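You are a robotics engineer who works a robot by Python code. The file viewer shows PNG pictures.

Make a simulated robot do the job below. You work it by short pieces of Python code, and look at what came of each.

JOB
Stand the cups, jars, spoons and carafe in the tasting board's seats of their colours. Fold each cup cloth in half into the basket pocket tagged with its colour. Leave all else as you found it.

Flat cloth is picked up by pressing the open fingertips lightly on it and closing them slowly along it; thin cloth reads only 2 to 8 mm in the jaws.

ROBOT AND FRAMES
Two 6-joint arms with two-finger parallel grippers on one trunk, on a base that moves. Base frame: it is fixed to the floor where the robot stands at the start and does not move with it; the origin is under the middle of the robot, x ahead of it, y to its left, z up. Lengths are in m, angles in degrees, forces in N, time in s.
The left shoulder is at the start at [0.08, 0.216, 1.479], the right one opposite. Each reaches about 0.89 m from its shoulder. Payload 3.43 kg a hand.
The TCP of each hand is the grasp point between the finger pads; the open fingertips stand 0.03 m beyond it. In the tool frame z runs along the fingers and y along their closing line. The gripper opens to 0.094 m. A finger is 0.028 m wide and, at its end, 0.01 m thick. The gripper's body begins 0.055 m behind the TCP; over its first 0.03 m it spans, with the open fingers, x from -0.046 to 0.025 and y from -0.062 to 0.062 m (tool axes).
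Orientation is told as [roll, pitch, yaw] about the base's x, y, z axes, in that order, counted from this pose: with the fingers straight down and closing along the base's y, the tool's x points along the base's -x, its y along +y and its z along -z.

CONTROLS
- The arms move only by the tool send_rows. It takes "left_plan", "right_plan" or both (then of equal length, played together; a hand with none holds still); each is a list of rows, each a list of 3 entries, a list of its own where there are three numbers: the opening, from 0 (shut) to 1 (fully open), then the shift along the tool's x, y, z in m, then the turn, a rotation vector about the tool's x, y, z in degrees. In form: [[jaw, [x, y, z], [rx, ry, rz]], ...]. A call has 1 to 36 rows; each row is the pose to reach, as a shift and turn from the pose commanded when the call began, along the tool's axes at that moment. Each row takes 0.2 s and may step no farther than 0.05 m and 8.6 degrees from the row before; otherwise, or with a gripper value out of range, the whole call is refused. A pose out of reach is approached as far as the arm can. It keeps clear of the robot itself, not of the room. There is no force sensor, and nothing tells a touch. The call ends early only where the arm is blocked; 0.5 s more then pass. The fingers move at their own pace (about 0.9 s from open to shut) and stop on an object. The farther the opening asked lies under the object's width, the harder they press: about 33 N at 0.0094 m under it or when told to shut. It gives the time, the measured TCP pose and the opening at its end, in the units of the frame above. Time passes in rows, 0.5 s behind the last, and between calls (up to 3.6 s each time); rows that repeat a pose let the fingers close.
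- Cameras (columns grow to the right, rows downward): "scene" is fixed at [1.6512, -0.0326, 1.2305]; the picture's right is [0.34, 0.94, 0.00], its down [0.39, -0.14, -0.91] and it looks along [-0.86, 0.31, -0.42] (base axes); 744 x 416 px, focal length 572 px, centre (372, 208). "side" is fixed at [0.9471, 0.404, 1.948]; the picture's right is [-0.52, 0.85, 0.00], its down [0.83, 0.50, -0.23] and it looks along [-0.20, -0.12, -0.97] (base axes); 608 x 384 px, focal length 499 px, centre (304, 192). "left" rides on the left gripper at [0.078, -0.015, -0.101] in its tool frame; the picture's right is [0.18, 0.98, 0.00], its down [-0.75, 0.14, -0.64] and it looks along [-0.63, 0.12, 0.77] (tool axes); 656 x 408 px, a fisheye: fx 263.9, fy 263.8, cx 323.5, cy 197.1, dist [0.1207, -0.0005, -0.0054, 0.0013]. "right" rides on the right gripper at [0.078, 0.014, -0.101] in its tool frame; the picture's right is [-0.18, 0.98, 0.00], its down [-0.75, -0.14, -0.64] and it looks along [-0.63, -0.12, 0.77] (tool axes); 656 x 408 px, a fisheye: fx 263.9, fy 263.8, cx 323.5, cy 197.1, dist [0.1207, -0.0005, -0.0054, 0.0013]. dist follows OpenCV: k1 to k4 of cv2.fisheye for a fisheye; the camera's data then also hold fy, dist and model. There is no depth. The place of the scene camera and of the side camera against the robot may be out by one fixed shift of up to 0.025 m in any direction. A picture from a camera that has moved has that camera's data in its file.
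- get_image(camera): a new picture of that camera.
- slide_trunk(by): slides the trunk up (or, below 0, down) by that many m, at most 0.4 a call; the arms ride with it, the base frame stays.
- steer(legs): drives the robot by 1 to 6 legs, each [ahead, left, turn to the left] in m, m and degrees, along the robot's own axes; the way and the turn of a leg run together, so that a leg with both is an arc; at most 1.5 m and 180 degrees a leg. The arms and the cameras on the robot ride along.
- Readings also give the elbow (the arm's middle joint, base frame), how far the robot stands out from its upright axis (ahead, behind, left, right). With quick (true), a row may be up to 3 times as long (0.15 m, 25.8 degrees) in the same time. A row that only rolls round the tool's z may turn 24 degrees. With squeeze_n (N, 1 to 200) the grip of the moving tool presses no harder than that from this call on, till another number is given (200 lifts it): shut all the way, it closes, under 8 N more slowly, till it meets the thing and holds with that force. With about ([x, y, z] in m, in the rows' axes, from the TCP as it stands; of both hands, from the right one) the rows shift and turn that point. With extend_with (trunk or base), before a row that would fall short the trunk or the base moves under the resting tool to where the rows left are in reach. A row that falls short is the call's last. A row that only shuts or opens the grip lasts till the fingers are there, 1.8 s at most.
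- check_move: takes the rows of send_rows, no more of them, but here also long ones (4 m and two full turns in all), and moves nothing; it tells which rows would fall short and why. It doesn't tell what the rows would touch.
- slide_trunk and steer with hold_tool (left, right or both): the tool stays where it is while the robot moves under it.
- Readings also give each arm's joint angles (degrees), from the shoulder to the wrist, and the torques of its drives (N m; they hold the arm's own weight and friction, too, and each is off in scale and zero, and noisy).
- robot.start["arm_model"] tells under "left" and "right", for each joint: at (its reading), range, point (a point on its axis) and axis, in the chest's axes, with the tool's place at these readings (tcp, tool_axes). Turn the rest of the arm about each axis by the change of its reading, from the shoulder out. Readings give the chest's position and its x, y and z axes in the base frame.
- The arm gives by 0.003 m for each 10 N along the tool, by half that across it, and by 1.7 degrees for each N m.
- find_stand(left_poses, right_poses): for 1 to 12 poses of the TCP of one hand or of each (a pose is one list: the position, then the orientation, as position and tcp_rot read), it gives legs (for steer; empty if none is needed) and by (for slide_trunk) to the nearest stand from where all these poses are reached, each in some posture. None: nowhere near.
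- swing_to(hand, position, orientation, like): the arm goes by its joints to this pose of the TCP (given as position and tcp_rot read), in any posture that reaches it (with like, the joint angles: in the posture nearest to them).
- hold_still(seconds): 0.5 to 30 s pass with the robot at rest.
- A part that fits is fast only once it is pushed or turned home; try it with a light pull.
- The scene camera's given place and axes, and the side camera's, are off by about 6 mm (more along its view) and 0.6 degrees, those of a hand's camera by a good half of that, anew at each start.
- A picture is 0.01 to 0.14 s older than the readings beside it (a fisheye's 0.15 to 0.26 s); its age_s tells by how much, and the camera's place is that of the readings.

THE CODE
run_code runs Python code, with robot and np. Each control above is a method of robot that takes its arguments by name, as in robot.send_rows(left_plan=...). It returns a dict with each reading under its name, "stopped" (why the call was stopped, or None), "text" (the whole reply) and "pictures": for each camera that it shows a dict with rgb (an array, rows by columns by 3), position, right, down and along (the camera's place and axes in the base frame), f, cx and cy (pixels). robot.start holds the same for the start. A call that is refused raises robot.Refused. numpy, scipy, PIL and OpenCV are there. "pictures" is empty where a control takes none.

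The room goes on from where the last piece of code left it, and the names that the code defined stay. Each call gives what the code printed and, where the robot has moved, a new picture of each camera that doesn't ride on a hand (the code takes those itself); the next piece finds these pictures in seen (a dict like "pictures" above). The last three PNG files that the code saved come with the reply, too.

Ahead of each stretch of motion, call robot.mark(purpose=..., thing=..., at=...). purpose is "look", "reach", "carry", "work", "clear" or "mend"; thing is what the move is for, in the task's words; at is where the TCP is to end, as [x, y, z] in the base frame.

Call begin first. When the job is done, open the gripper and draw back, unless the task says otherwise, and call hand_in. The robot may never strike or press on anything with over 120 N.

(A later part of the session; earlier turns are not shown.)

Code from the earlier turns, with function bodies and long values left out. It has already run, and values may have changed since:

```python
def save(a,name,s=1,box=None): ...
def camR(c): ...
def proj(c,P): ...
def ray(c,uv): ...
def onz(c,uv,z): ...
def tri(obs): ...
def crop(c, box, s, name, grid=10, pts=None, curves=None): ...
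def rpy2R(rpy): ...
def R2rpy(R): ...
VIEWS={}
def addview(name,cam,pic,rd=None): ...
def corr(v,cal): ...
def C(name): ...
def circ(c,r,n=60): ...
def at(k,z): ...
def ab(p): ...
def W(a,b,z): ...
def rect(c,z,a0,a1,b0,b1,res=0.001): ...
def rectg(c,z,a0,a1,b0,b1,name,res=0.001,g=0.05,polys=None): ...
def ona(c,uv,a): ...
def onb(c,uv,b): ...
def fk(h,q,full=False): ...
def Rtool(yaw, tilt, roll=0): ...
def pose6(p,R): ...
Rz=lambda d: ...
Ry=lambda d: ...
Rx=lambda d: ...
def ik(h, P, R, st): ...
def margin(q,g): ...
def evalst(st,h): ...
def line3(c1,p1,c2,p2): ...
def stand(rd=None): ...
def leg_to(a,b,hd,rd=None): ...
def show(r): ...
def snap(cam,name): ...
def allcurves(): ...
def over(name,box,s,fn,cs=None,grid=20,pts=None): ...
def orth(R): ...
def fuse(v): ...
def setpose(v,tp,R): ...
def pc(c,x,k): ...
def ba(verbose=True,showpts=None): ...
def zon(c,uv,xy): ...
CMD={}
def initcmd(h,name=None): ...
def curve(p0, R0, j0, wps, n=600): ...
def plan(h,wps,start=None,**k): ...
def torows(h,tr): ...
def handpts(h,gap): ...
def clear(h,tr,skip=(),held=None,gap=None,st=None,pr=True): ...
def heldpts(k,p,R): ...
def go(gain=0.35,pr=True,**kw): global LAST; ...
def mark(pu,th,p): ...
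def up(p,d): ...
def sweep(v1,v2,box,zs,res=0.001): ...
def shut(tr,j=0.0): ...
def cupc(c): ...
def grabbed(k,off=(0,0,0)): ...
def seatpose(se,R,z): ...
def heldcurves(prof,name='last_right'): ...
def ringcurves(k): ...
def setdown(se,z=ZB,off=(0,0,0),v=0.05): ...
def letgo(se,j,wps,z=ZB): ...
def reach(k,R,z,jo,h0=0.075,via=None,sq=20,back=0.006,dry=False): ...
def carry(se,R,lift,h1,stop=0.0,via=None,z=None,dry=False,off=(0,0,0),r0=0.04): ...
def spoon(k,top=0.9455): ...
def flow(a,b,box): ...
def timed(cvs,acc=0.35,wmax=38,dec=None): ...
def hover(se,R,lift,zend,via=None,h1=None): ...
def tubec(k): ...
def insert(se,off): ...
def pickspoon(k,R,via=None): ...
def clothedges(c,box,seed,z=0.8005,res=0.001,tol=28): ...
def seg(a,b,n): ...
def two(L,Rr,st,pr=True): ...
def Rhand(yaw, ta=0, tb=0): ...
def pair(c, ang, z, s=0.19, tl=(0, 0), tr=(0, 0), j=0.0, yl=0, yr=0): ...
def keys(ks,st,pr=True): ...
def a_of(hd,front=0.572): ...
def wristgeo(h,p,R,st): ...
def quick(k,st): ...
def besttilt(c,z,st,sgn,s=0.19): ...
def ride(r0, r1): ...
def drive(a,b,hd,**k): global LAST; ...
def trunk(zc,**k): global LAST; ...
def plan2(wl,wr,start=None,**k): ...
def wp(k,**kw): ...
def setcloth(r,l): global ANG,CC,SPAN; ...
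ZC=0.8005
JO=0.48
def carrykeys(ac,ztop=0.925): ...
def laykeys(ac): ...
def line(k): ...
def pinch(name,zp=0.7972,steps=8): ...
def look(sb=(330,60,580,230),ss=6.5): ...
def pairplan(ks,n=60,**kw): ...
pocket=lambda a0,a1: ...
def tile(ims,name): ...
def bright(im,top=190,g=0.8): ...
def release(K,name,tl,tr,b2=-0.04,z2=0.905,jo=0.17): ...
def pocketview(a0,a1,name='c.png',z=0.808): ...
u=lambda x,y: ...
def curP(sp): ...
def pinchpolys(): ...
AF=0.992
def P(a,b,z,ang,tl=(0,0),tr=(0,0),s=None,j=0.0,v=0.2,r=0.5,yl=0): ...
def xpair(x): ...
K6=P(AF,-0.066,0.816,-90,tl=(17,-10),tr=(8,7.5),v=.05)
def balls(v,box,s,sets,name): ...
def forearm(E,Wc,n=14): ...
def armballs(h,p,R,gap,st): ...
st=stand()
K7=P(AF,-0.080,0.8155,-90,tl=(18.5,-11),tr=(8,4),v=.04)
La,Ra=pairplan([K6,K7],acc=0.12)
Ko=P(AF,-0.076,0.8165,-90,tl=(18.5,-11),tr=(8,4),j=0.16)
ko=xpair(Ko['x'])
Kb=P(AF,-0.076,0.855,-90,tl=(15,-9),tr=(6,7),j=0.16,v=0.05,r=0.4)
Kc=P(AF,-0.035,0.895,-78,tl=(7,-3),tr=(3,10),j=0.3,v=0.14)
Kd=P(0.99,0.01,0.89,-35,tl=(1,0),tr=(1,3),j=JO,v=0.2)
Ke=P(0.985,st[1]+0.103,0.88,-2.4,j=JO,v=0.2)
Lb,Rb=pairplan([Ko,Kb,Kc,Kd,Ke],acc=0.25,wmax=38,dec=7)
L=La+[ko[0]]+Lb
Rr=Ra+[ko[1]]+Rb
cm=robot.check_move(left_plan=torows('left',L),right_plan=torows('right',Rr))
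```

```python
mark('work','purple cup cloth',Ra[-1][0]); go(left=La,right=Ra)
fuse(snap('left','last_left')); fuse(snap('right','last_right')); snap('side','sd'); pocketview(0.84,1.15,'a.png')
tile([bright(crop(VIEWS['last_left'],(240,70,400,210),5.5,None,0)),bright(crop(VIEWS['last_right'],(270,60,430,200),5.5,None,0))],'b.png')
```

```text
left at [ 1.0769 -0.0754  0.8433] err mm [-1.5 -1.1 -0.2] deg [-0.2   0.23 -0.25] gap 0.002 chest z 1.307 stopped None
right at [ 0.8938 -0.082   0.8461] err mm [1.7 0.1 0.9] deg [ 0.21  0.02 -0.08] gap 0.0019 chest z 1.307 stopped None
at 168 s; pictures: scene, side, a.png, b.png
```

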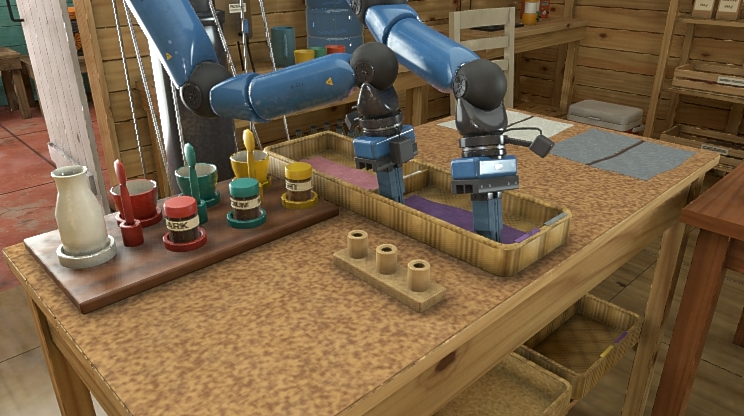

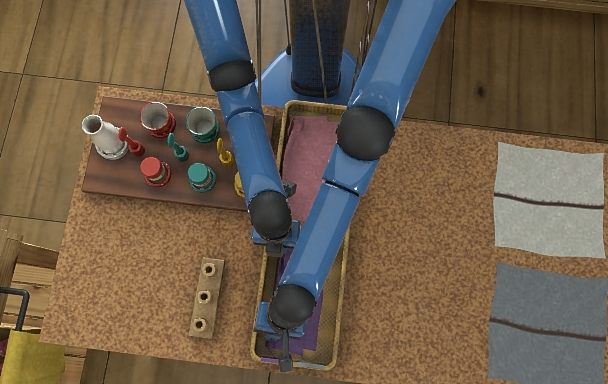

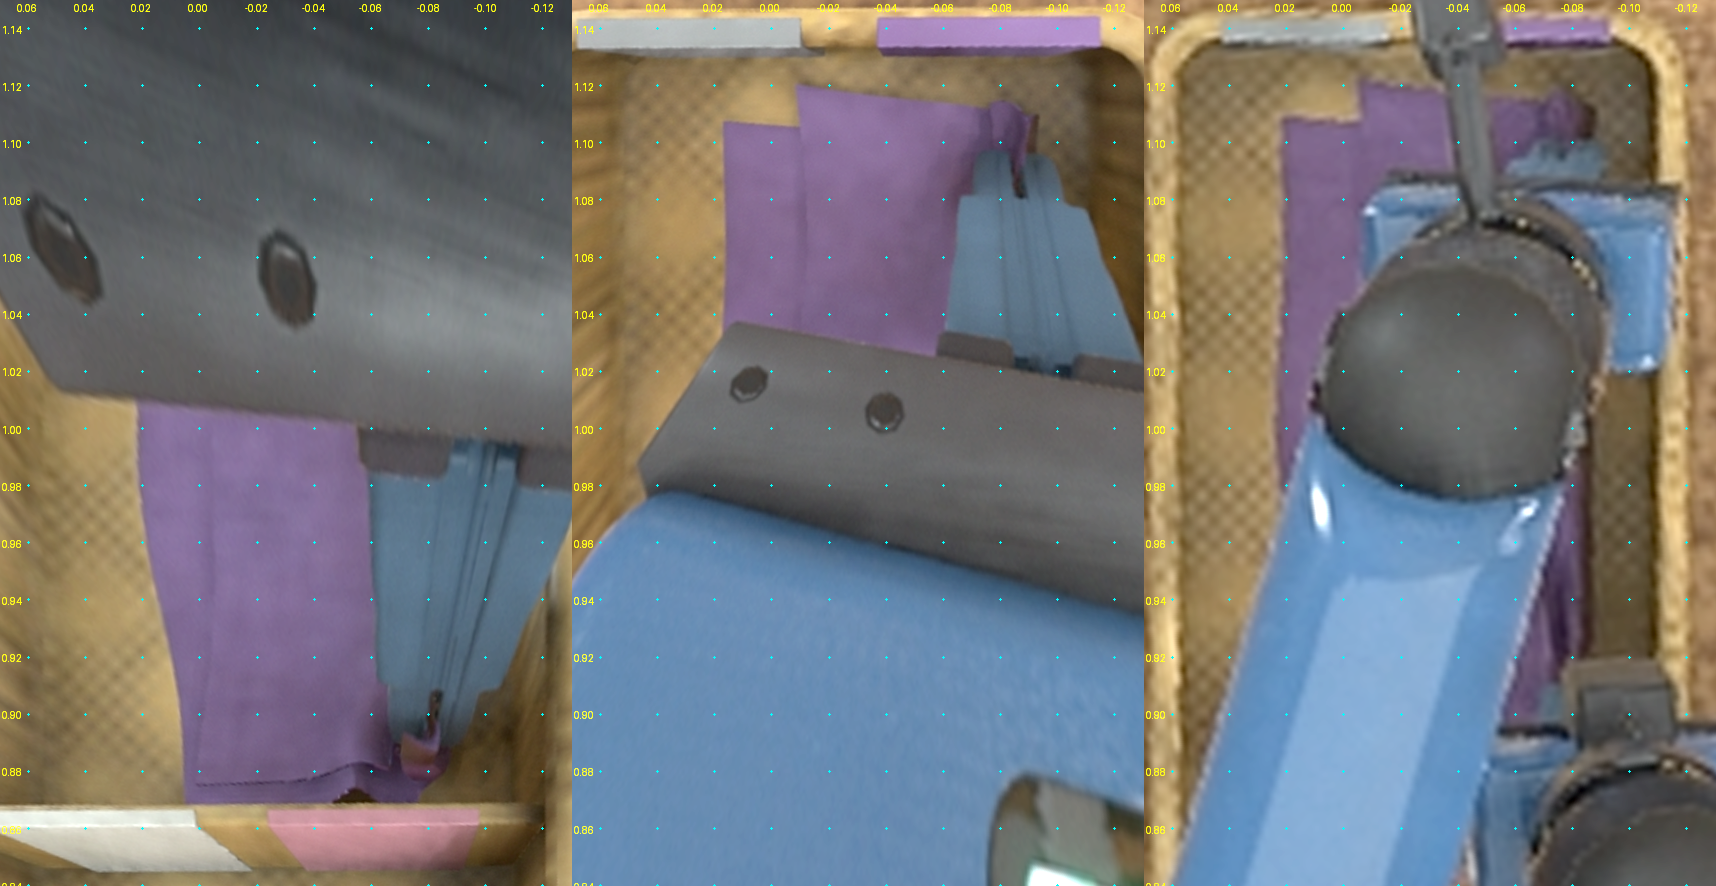

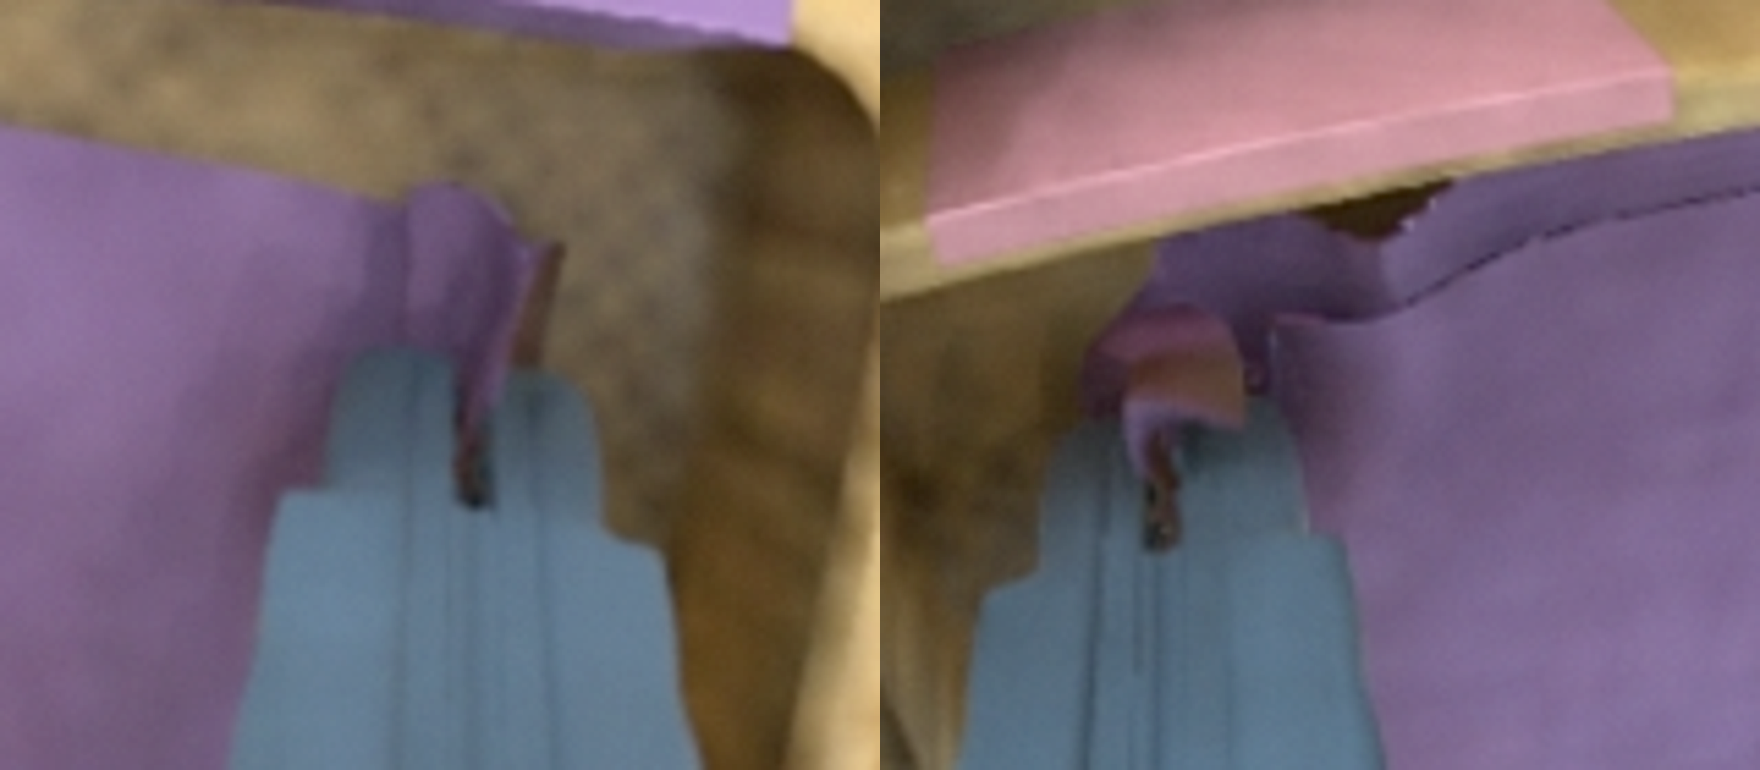

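```python
st=stand()
def laykeys2(dz=0.0,db=0.0):
    return [P(AF,0.030+db,0.918+dz,-90,tl=(5,-4),tr=(2,19),yl=3.5,v=.08,r=.4),P(AF,0.0+db,0.892+dz,-90,tl=(8,-4),tr=(3,16),yl=1,v=.08,r=.4),P(AF,-0.071+db,0.822+dz,-90,tl=(17,-10),tr=(7,7),v=.07)]
Ku1=P(AF,-0.055,0.85,-90,tl=(14,-7),tr=(5,11),v=.1,r=.4); Ku2=P(AF,0.012,0.926,-90,tl=(5,-4),tr=(3,17),yl=2,v=.12,r=.4); Ku3=P(AF,0.045,0.933,-90,tl=(4,-3),tr=(2,21),yl=4.5,v=.07)
L,Rr=pairplan([K7,Ku1,Ku2,Ku3],acc=0.2,dec=6); two(L,Rr,st)
cm=robot.check_move(left_plan=torows('left',L),right_plan=torows('right',Rr)); print(cm['text'])
Ks=laykeys2(); L2_,R2_=pairplan([Ku3]+Ks,acc=0.2,dec=6); two(L2_,R2_,st)
```

```text
13 rows {'jl': (3.645, 0), 'jr': (6.482, 7), 'arms': (0.023, 11), 'basket': (0.012, 0), 'thing': ((0.027, 0), 'spY')}
every row is in reach
14 rows {'jl': (3.054, 13), 'jr': (8.659, 0), 'arms': (0.025, 0), 'basket': (0.016, 13), 'thing': ((0.025, 12), 'spY')}
at 168 s; pictures: scene, side
```

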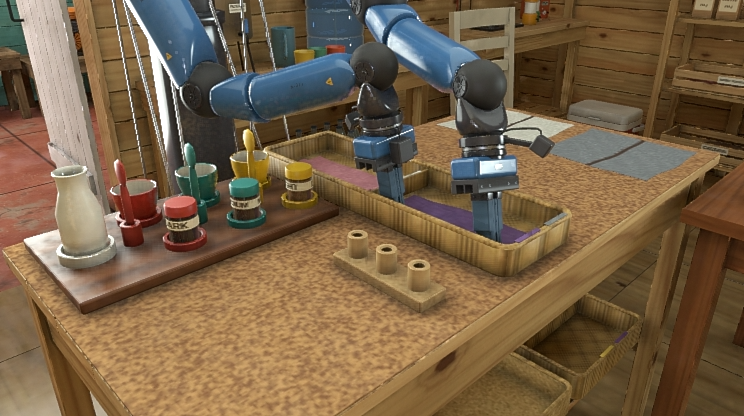

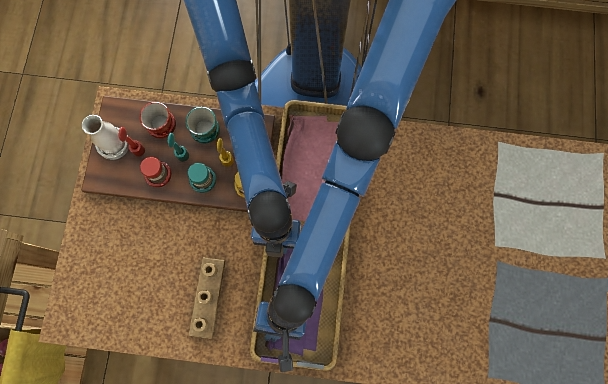

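```python
mark('mend','purple cup cloth',Rr[-1][0]); go(left=L,right=Rr); look((380,60,640,290),5.5)
```

```text
left at [1.0854 0.0484 0.9613] err mm [-0.3  1.8 -1.5] deg [-0.07 -0.03 -0.06] gap 0.002 chest z 1.307 stopped None
right at [0.8943 0.0331 0.96  ] err mm [-0.9 -1.2 -1. ] deg [ 0.03 -0.35 -0.05] gap 0.0019 chest z 1.307 stopped None
at 171 s; pictures: scene, side, a.png, b.png, c.png
```

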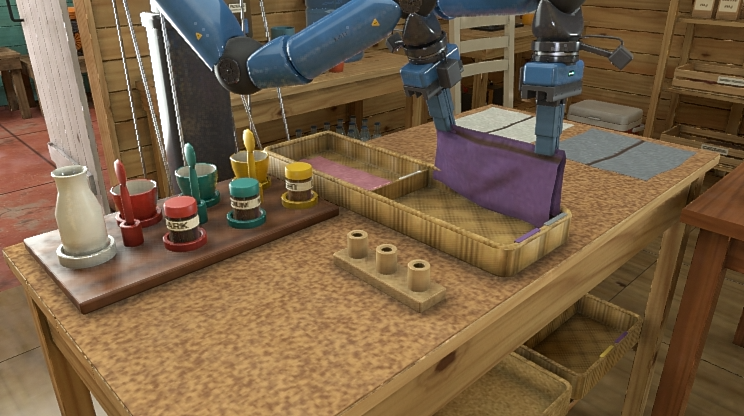

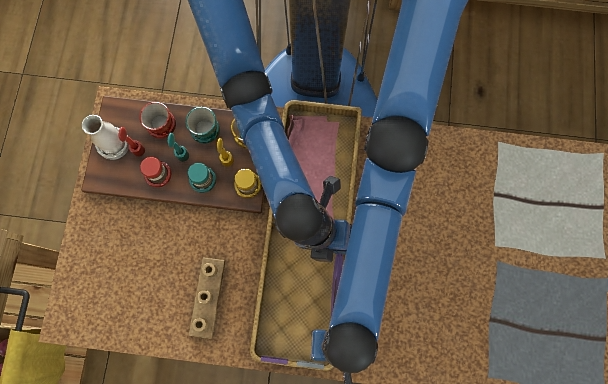

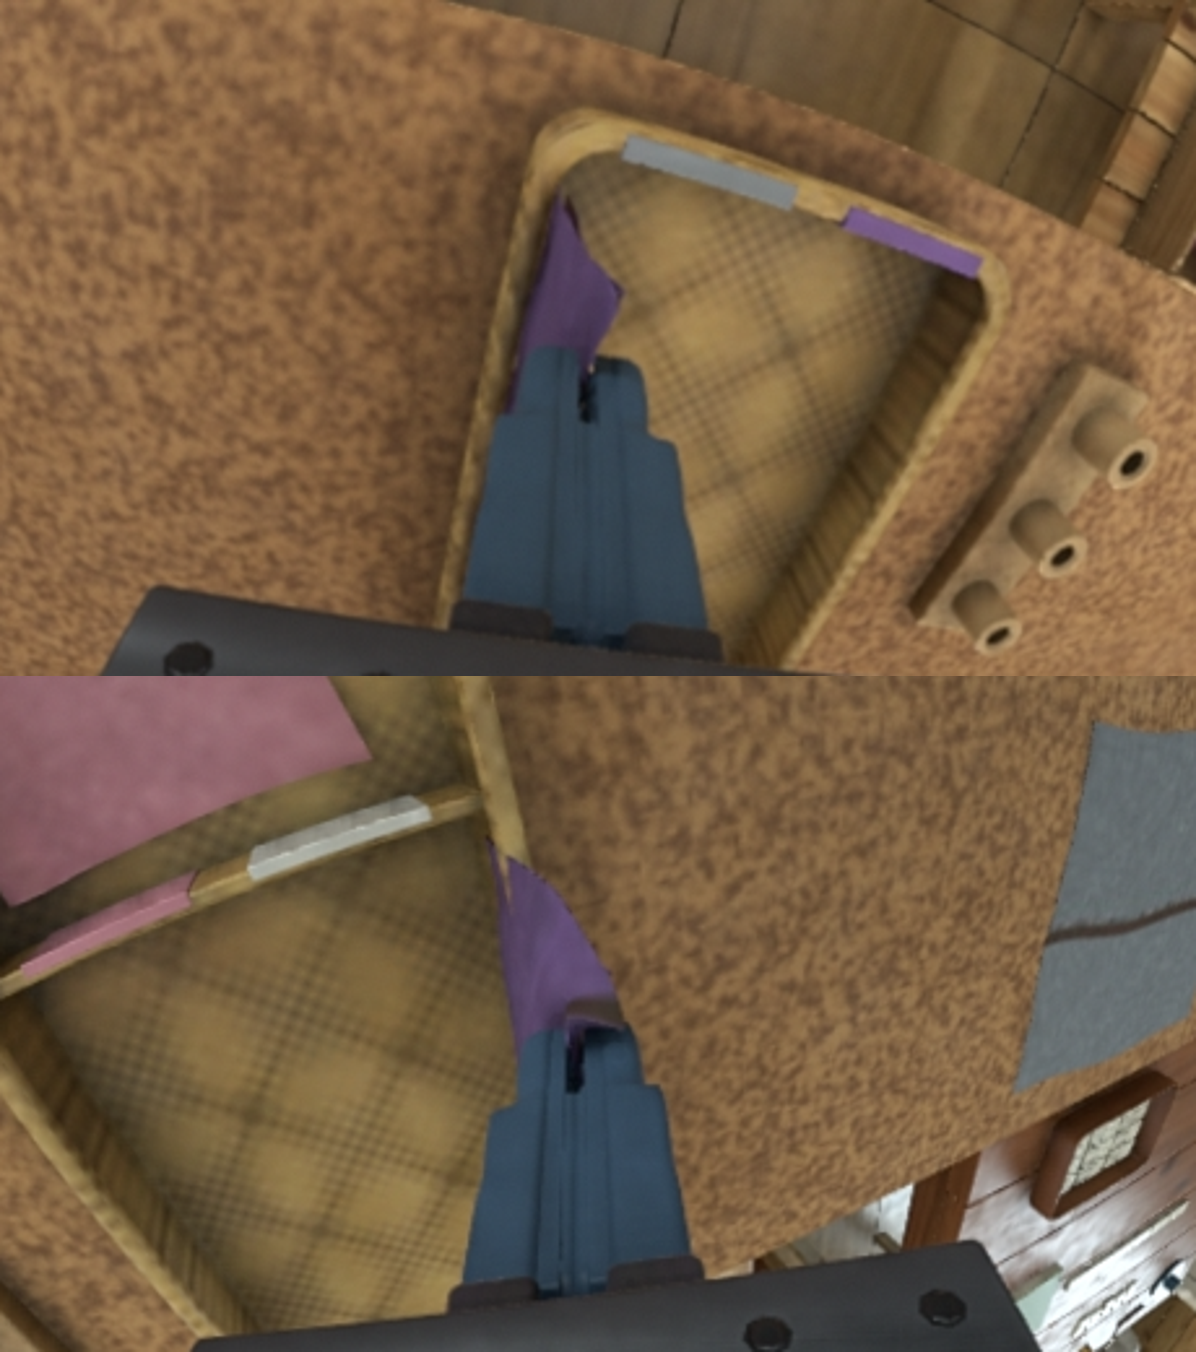

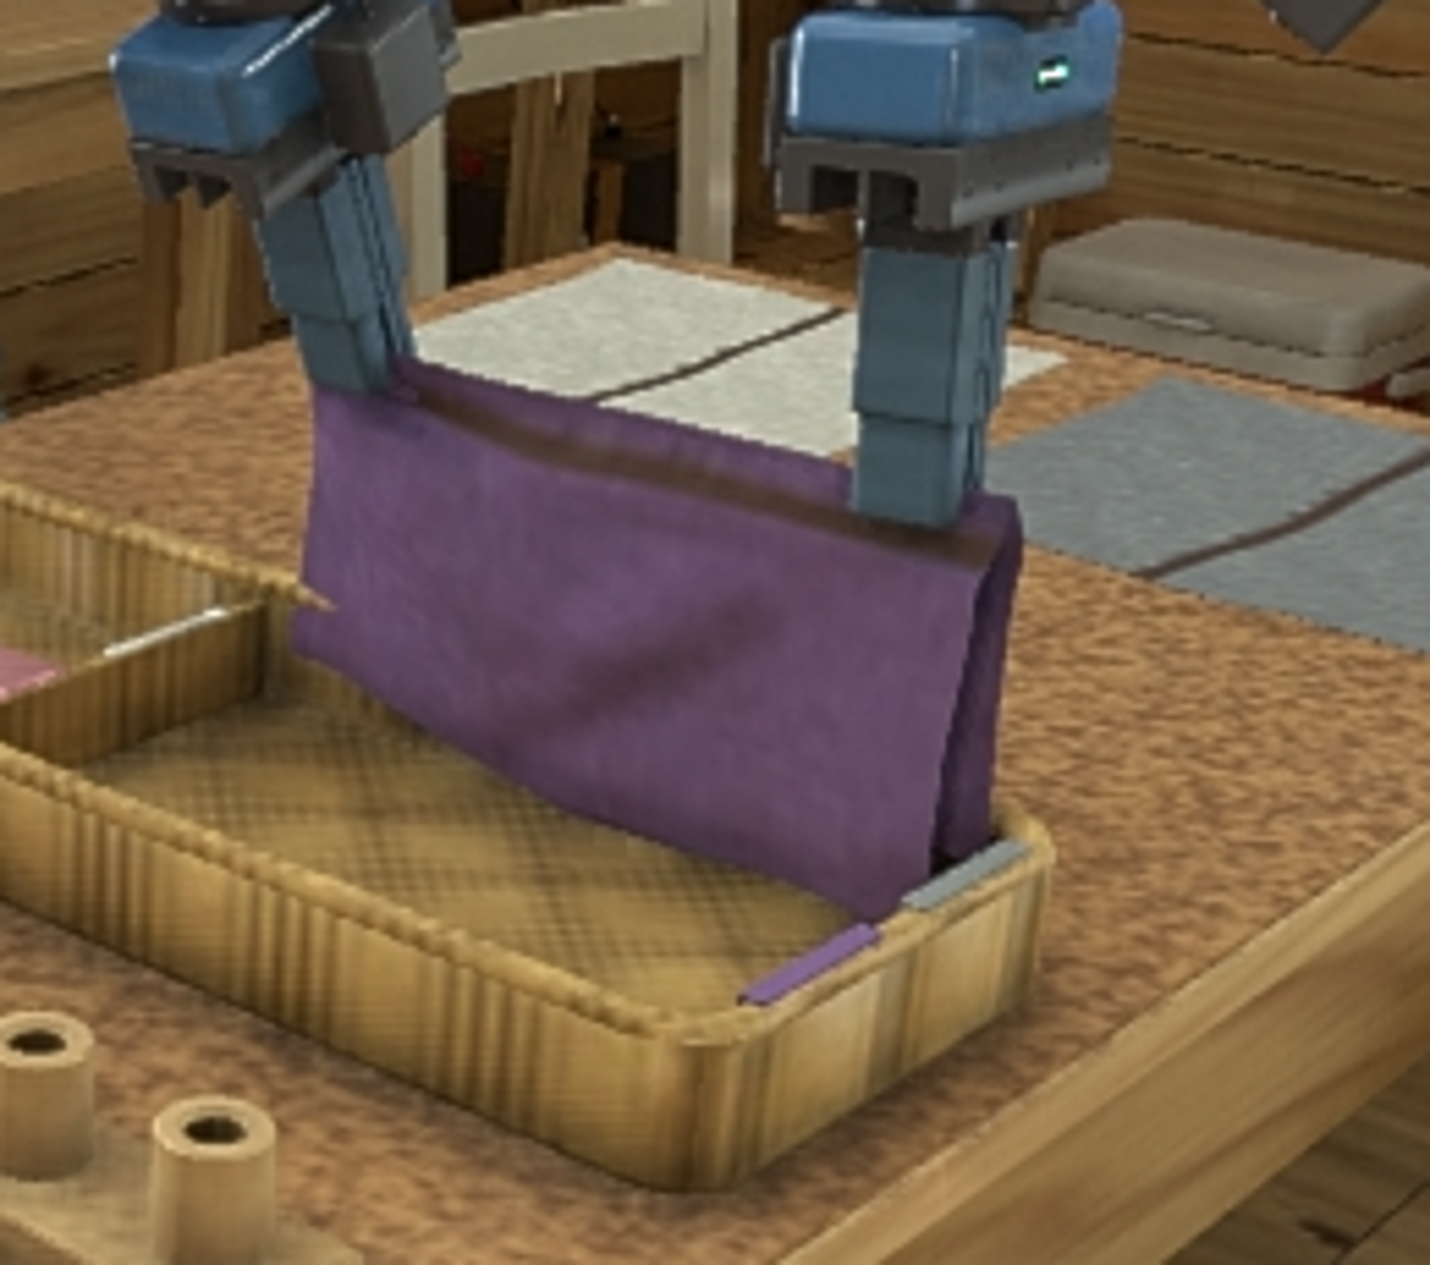

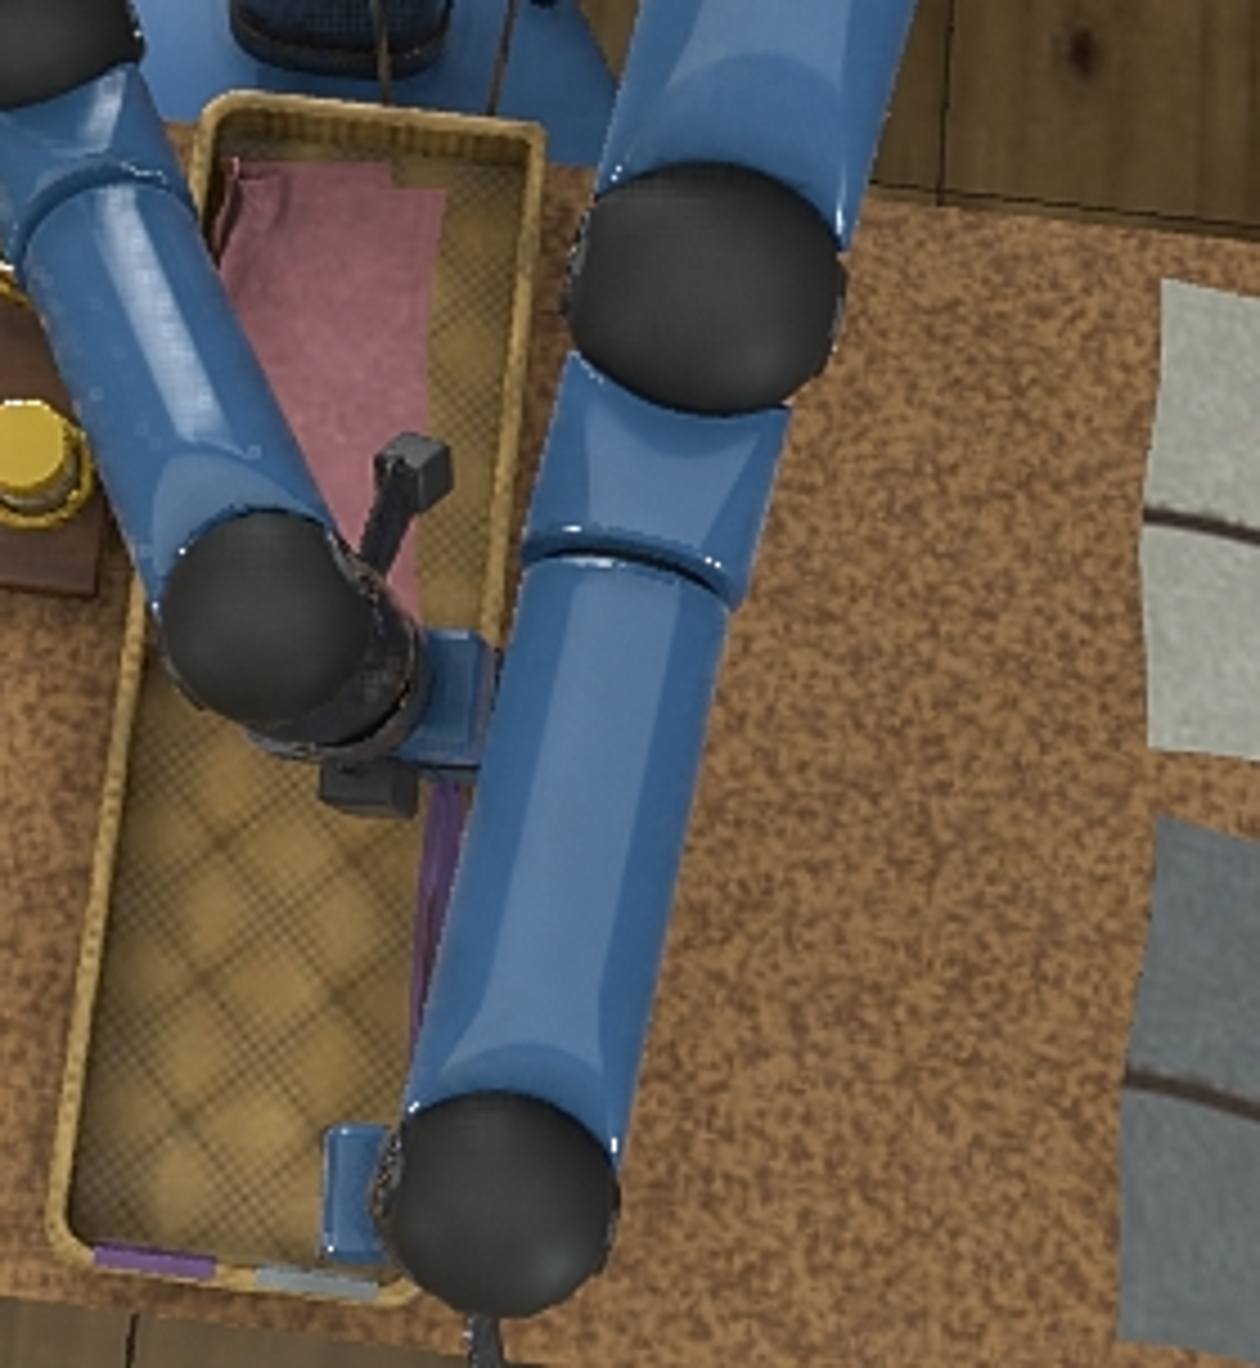

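```python
def sp(x,y,box=(380,60),s=5.5): return (box[0]+x/s-0.5,box[1]+y/s-0.5)
for nm,(x,y) in dict(nearcorner=(293,650),e1=(400,712),kink=(530,790),e2=(700,843),far=(870,915),tipR=(350,390),tipL=(900,522),foldmid=(650,420),foldfar=(1015,500)).items():
    print(nm,[ab(onb(C('s'),sp(x,y),b)).round(3) for b in(0.02,0.035,0.05)])
```

```text
nearcorner [array([[0.894, 0.02 , 0.844]]), array([[0.881, 0.035, 0.837]]), array([[0.869, 0.05 , 0.829]])]
e1 [array([[0.938, 0.02 , 0.836]]), array([[0.926, 0.035, 0.828]]), array([[0.915, 0.05 , 0.821]])]
kink [array([[0.989, 0.02 , 0.826]]), array([[0.978, 0.035, 0.818]]), array([[0.968, 0.05 , 0.81 ]])]
e2 [array([[1.049, 0.02 , 0.829]]), array([[1.04 , 0.035, 0.821]]), array([[1.031, 0.05 , 0.813]])]
far [array([[1.105, 0.02 , 0.825]]), array([[1.097, 0.035, 0.817]]), array([[1.089, 0.05 , 0.809]])]
tipR [array([[0.911, 0.02 , 0.934]]), array([[0.899, 0.035, 0.928]]), array([[0.887, 0.05 , 0.922]])]
tipL [array([[1.098, 0.02 , 0.939]]), array([[1.09 , 0.035, 0.933]]), array([[1.082, 0.05 , 0.927]])]
foldmid [array([[1.018, 0.02 , 0.949]]), array([[1.009, 0.035, 0.943]]), array([[0.999, 0.05 , 0.938]])]
foldfar [array([[1.13 , 0.02 , 0.952]]), array([[1.122, 0.035, 0.947]]), array([[1.114, 0.05 , 0.942]])]
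at 171 s; pictures: none, as the robot has not moved
```

```python
def laykeys2(dz=0.0,db=0.0):
    return [P(AF,0.039+db,0.920+dz,-90,tl=(5,-4),tr=(2,19.5),yl=4,v=.06,r=.3),P(AF,0.0+db,0.883+dz,-90,tl=(9,-4),tr=(3,16),yl=1,v=.07,r=.4),P(AF,-0.062+db,0.823+dz,-90,tl=(16,-9),tr=(7,8),v=.07)]
Ks=laykeys2(); L,Rr=pairplan([Ku3]+Ks,acc=0.2,dec=6); o=two(L,Rr,stand())
cm=robot.check_move(left_plan=torows('left',L),right_plan=torows('right',Rr)); print(cm['text']); assert 'every row' in cm['text'] and o['thing'][0][0]>0.02
mark('carry','purple cup cloth',Rr[-1][0]); go(left=L,right=Rr)
fuse(snap('left','last_left')); fuse(snap('right','last_right')); snap('side','sd'); pocketview(0.84,1.15,'a.png')
tile([bright(crop(VIEWS['last_left'],(200,70,400,230),4.5,None,0)),bright(crop(VIEWS['last_right'],(270,60,470,220),4.5,None,0))],'b.png')
```

```text
14 rows {'jl': (2.604, 13), 'jr': (8.988, 0), 'arms': (0.024, 0), 'basket': (0.025, 13), 'thing': ((0.027, 12), 'spY')}
every row is in reach
left at [ 1.0801 -0.0582  0.852 ] err mm [ 0.5 -0.9  0.5] deg [ 0.08 -0.08  0.17] gap 0.002 chest z 1.307 stopped None
right at [ 0.8943 -0.0646  0.8525] err mm [1.7 1.6 0.1] deg [0.26 0.05 0.03] gap 0.0019 chest z 1.307 stopped None
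at 174 s; pictures: scene, side, a.png, b.png
```

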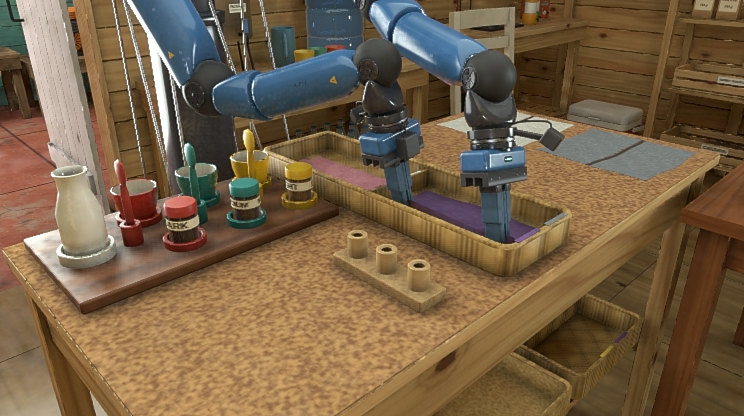

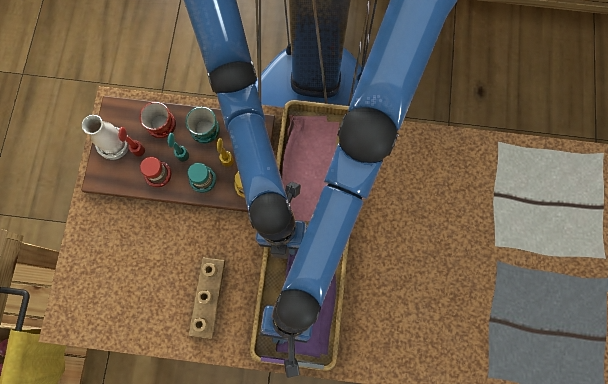

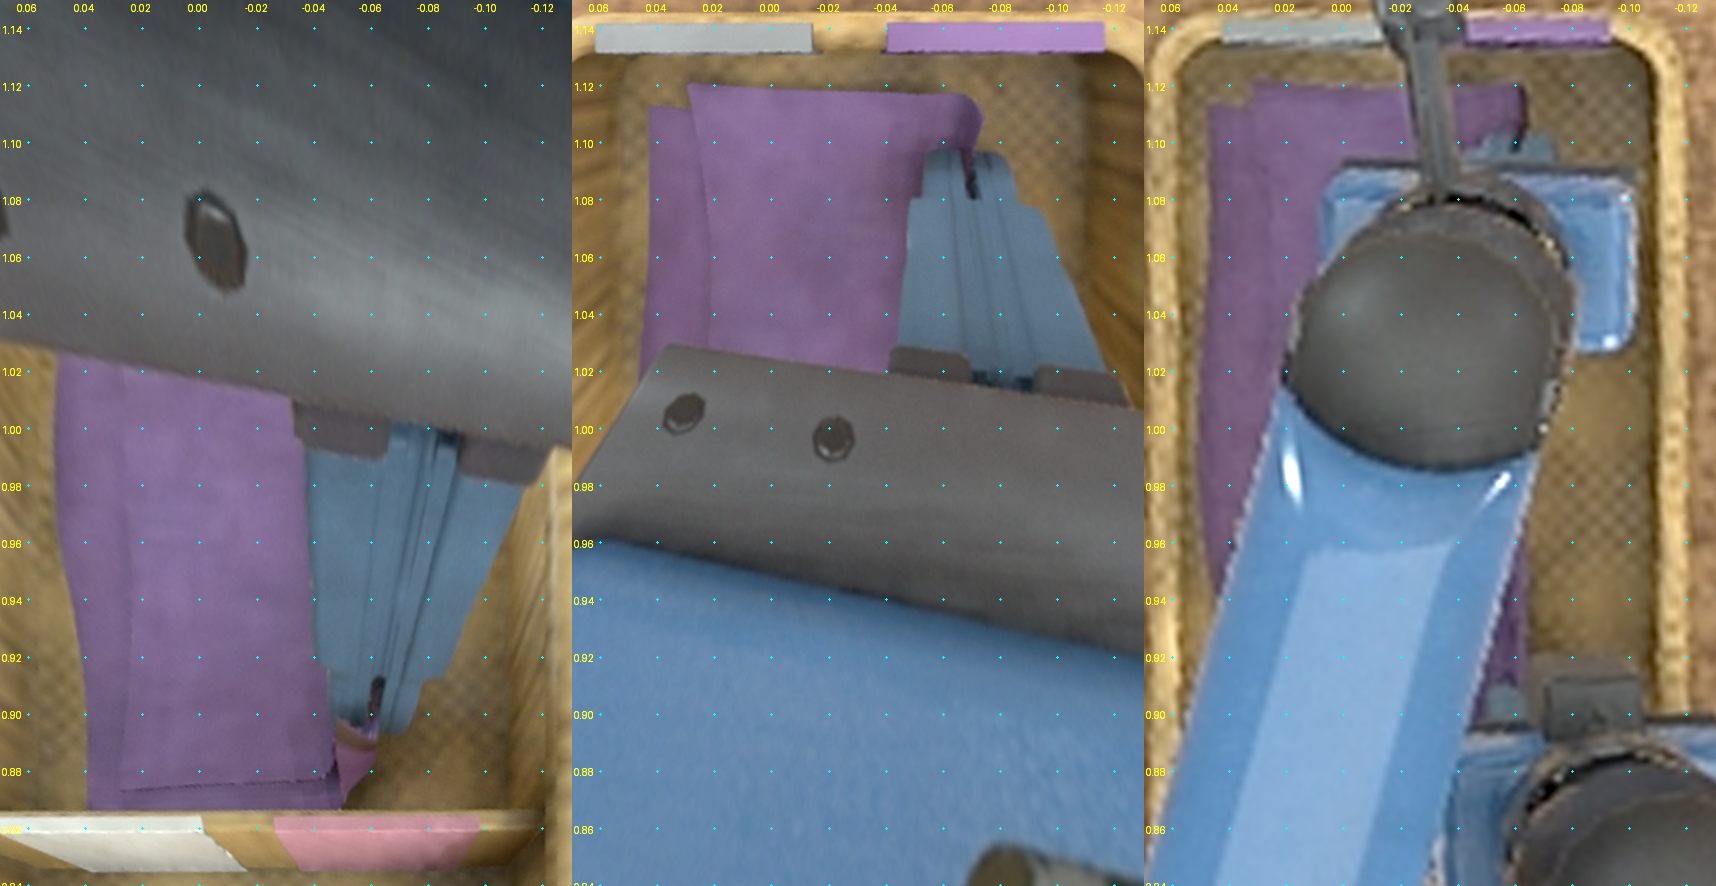

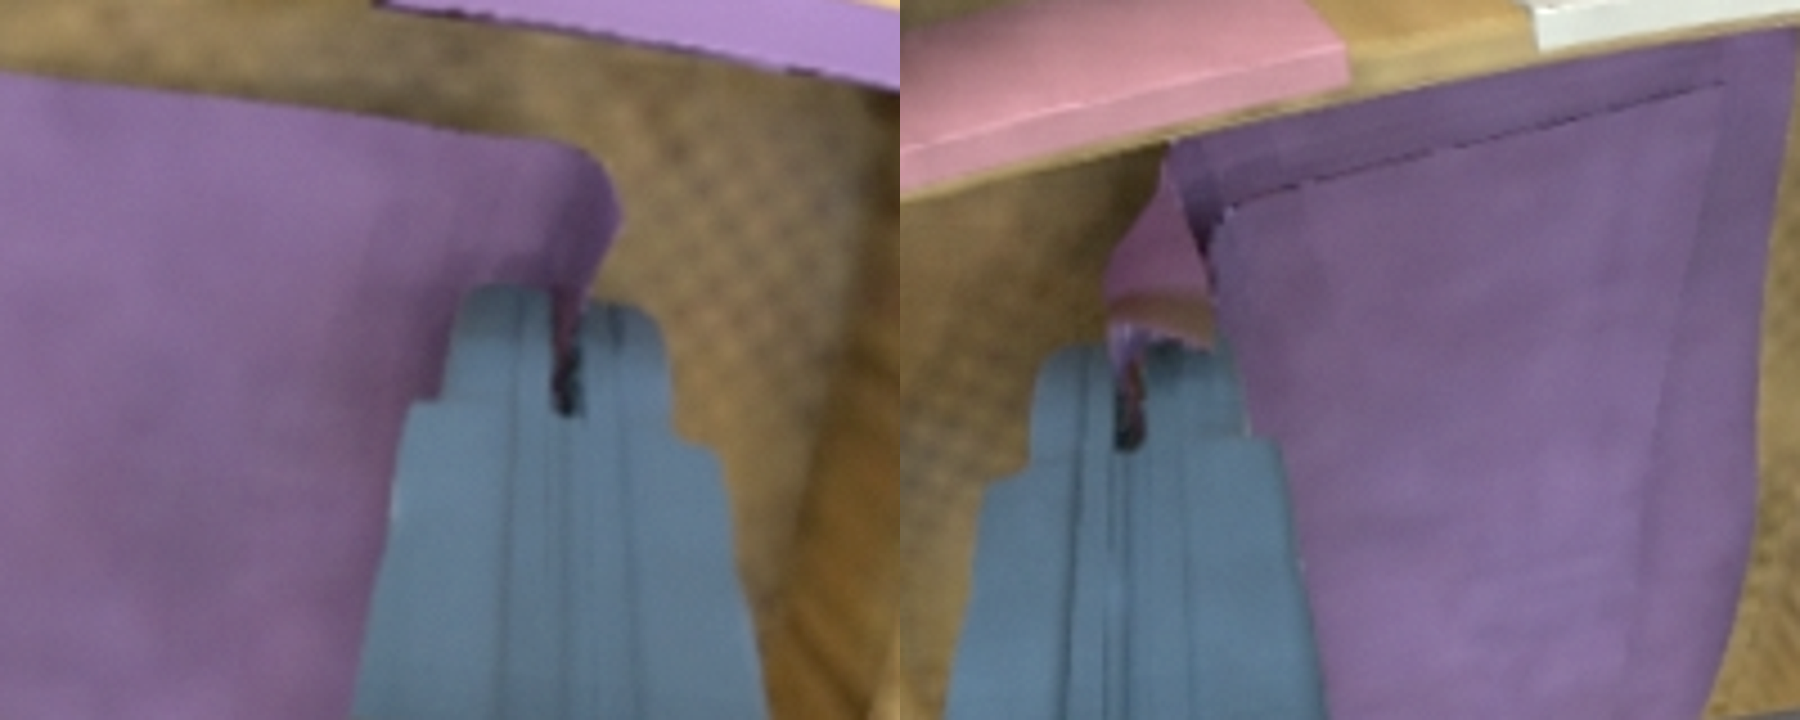

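```python
st=stand(); x=Ks[-1]['x']
Ko=P(*x[:4],tl=x[4:6],tr=x[6:8],j=0.17)
Kb=P(AF,-0.076,0.856,-90,tl=(15.5,-8),tr=(6,8),j=0.17,v=0.05,r=0.35)
Kc=P(AF,-0.04,0.895,-78,tl=(8,-3),tr=(3,10),j=0.3,v=0.14)
Kd=P(0.99,0.01,0.89,-35,tl=(1,0),tr=(2,3),j=JO,v=0.2)
Ke=P(0.985,st[1]+0.103,0.88,-2.4,j=JO,v=0.2)
L,Rr=pairplan([Ko,Kb,Kc,Kd,Ke],acc=0.25,wmax=38,dec=7)
L=[(CMD['left'][0],CMD['left'][1],0.17)]+L; Rr=[(CMD['right'][0],CMD['right'][1],0.17)]+Rr
o=two(L,Rr,st)
cm=robot.check_move(left_plan=torows('left',L),right_plan=torows('right',Rr)); print(cm['text']); assert 'every row' in cm['text'] and o['thing'][0][0]>0.02 and o['basket'][0]>0.005
mark('clear','purple cup cloth',Rr[-1][0]); go(left=L,right=Rr)
fuse(snap('left','last_left')); fuse(snap('right','last_right')); snap('side','sd'); pocketview(0.84,1.15,'a.png'); snap('scene','s'); crop(VIEWS['s'],(340,110,600,290),6,'b.png',0)
```

```text
23 rows {'jl': (2.482, 0), 'jr': (3.152, 10), 'arms': (0.029, 3), 'basket': (0.015, 1), 'thing': ((0.027, 0), 'spY')}
every row is in reach
left at [0.989  0.1256 0.9102] err mm [-0.  -0.6  0.2] deg [ 0.07 -0.28 -0.2 ] gap 0.0441 chest z 1.307 stopped None
right at [ 0.9798 -0.0649  0.9089] err mm [-1.2  0.3 -1.1] deg [-0.33  0.29 -0.22] gap 0.0444 chest z 1.307 stopped None
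at 180 s; pictures: scene, side, a.png, b.png
```

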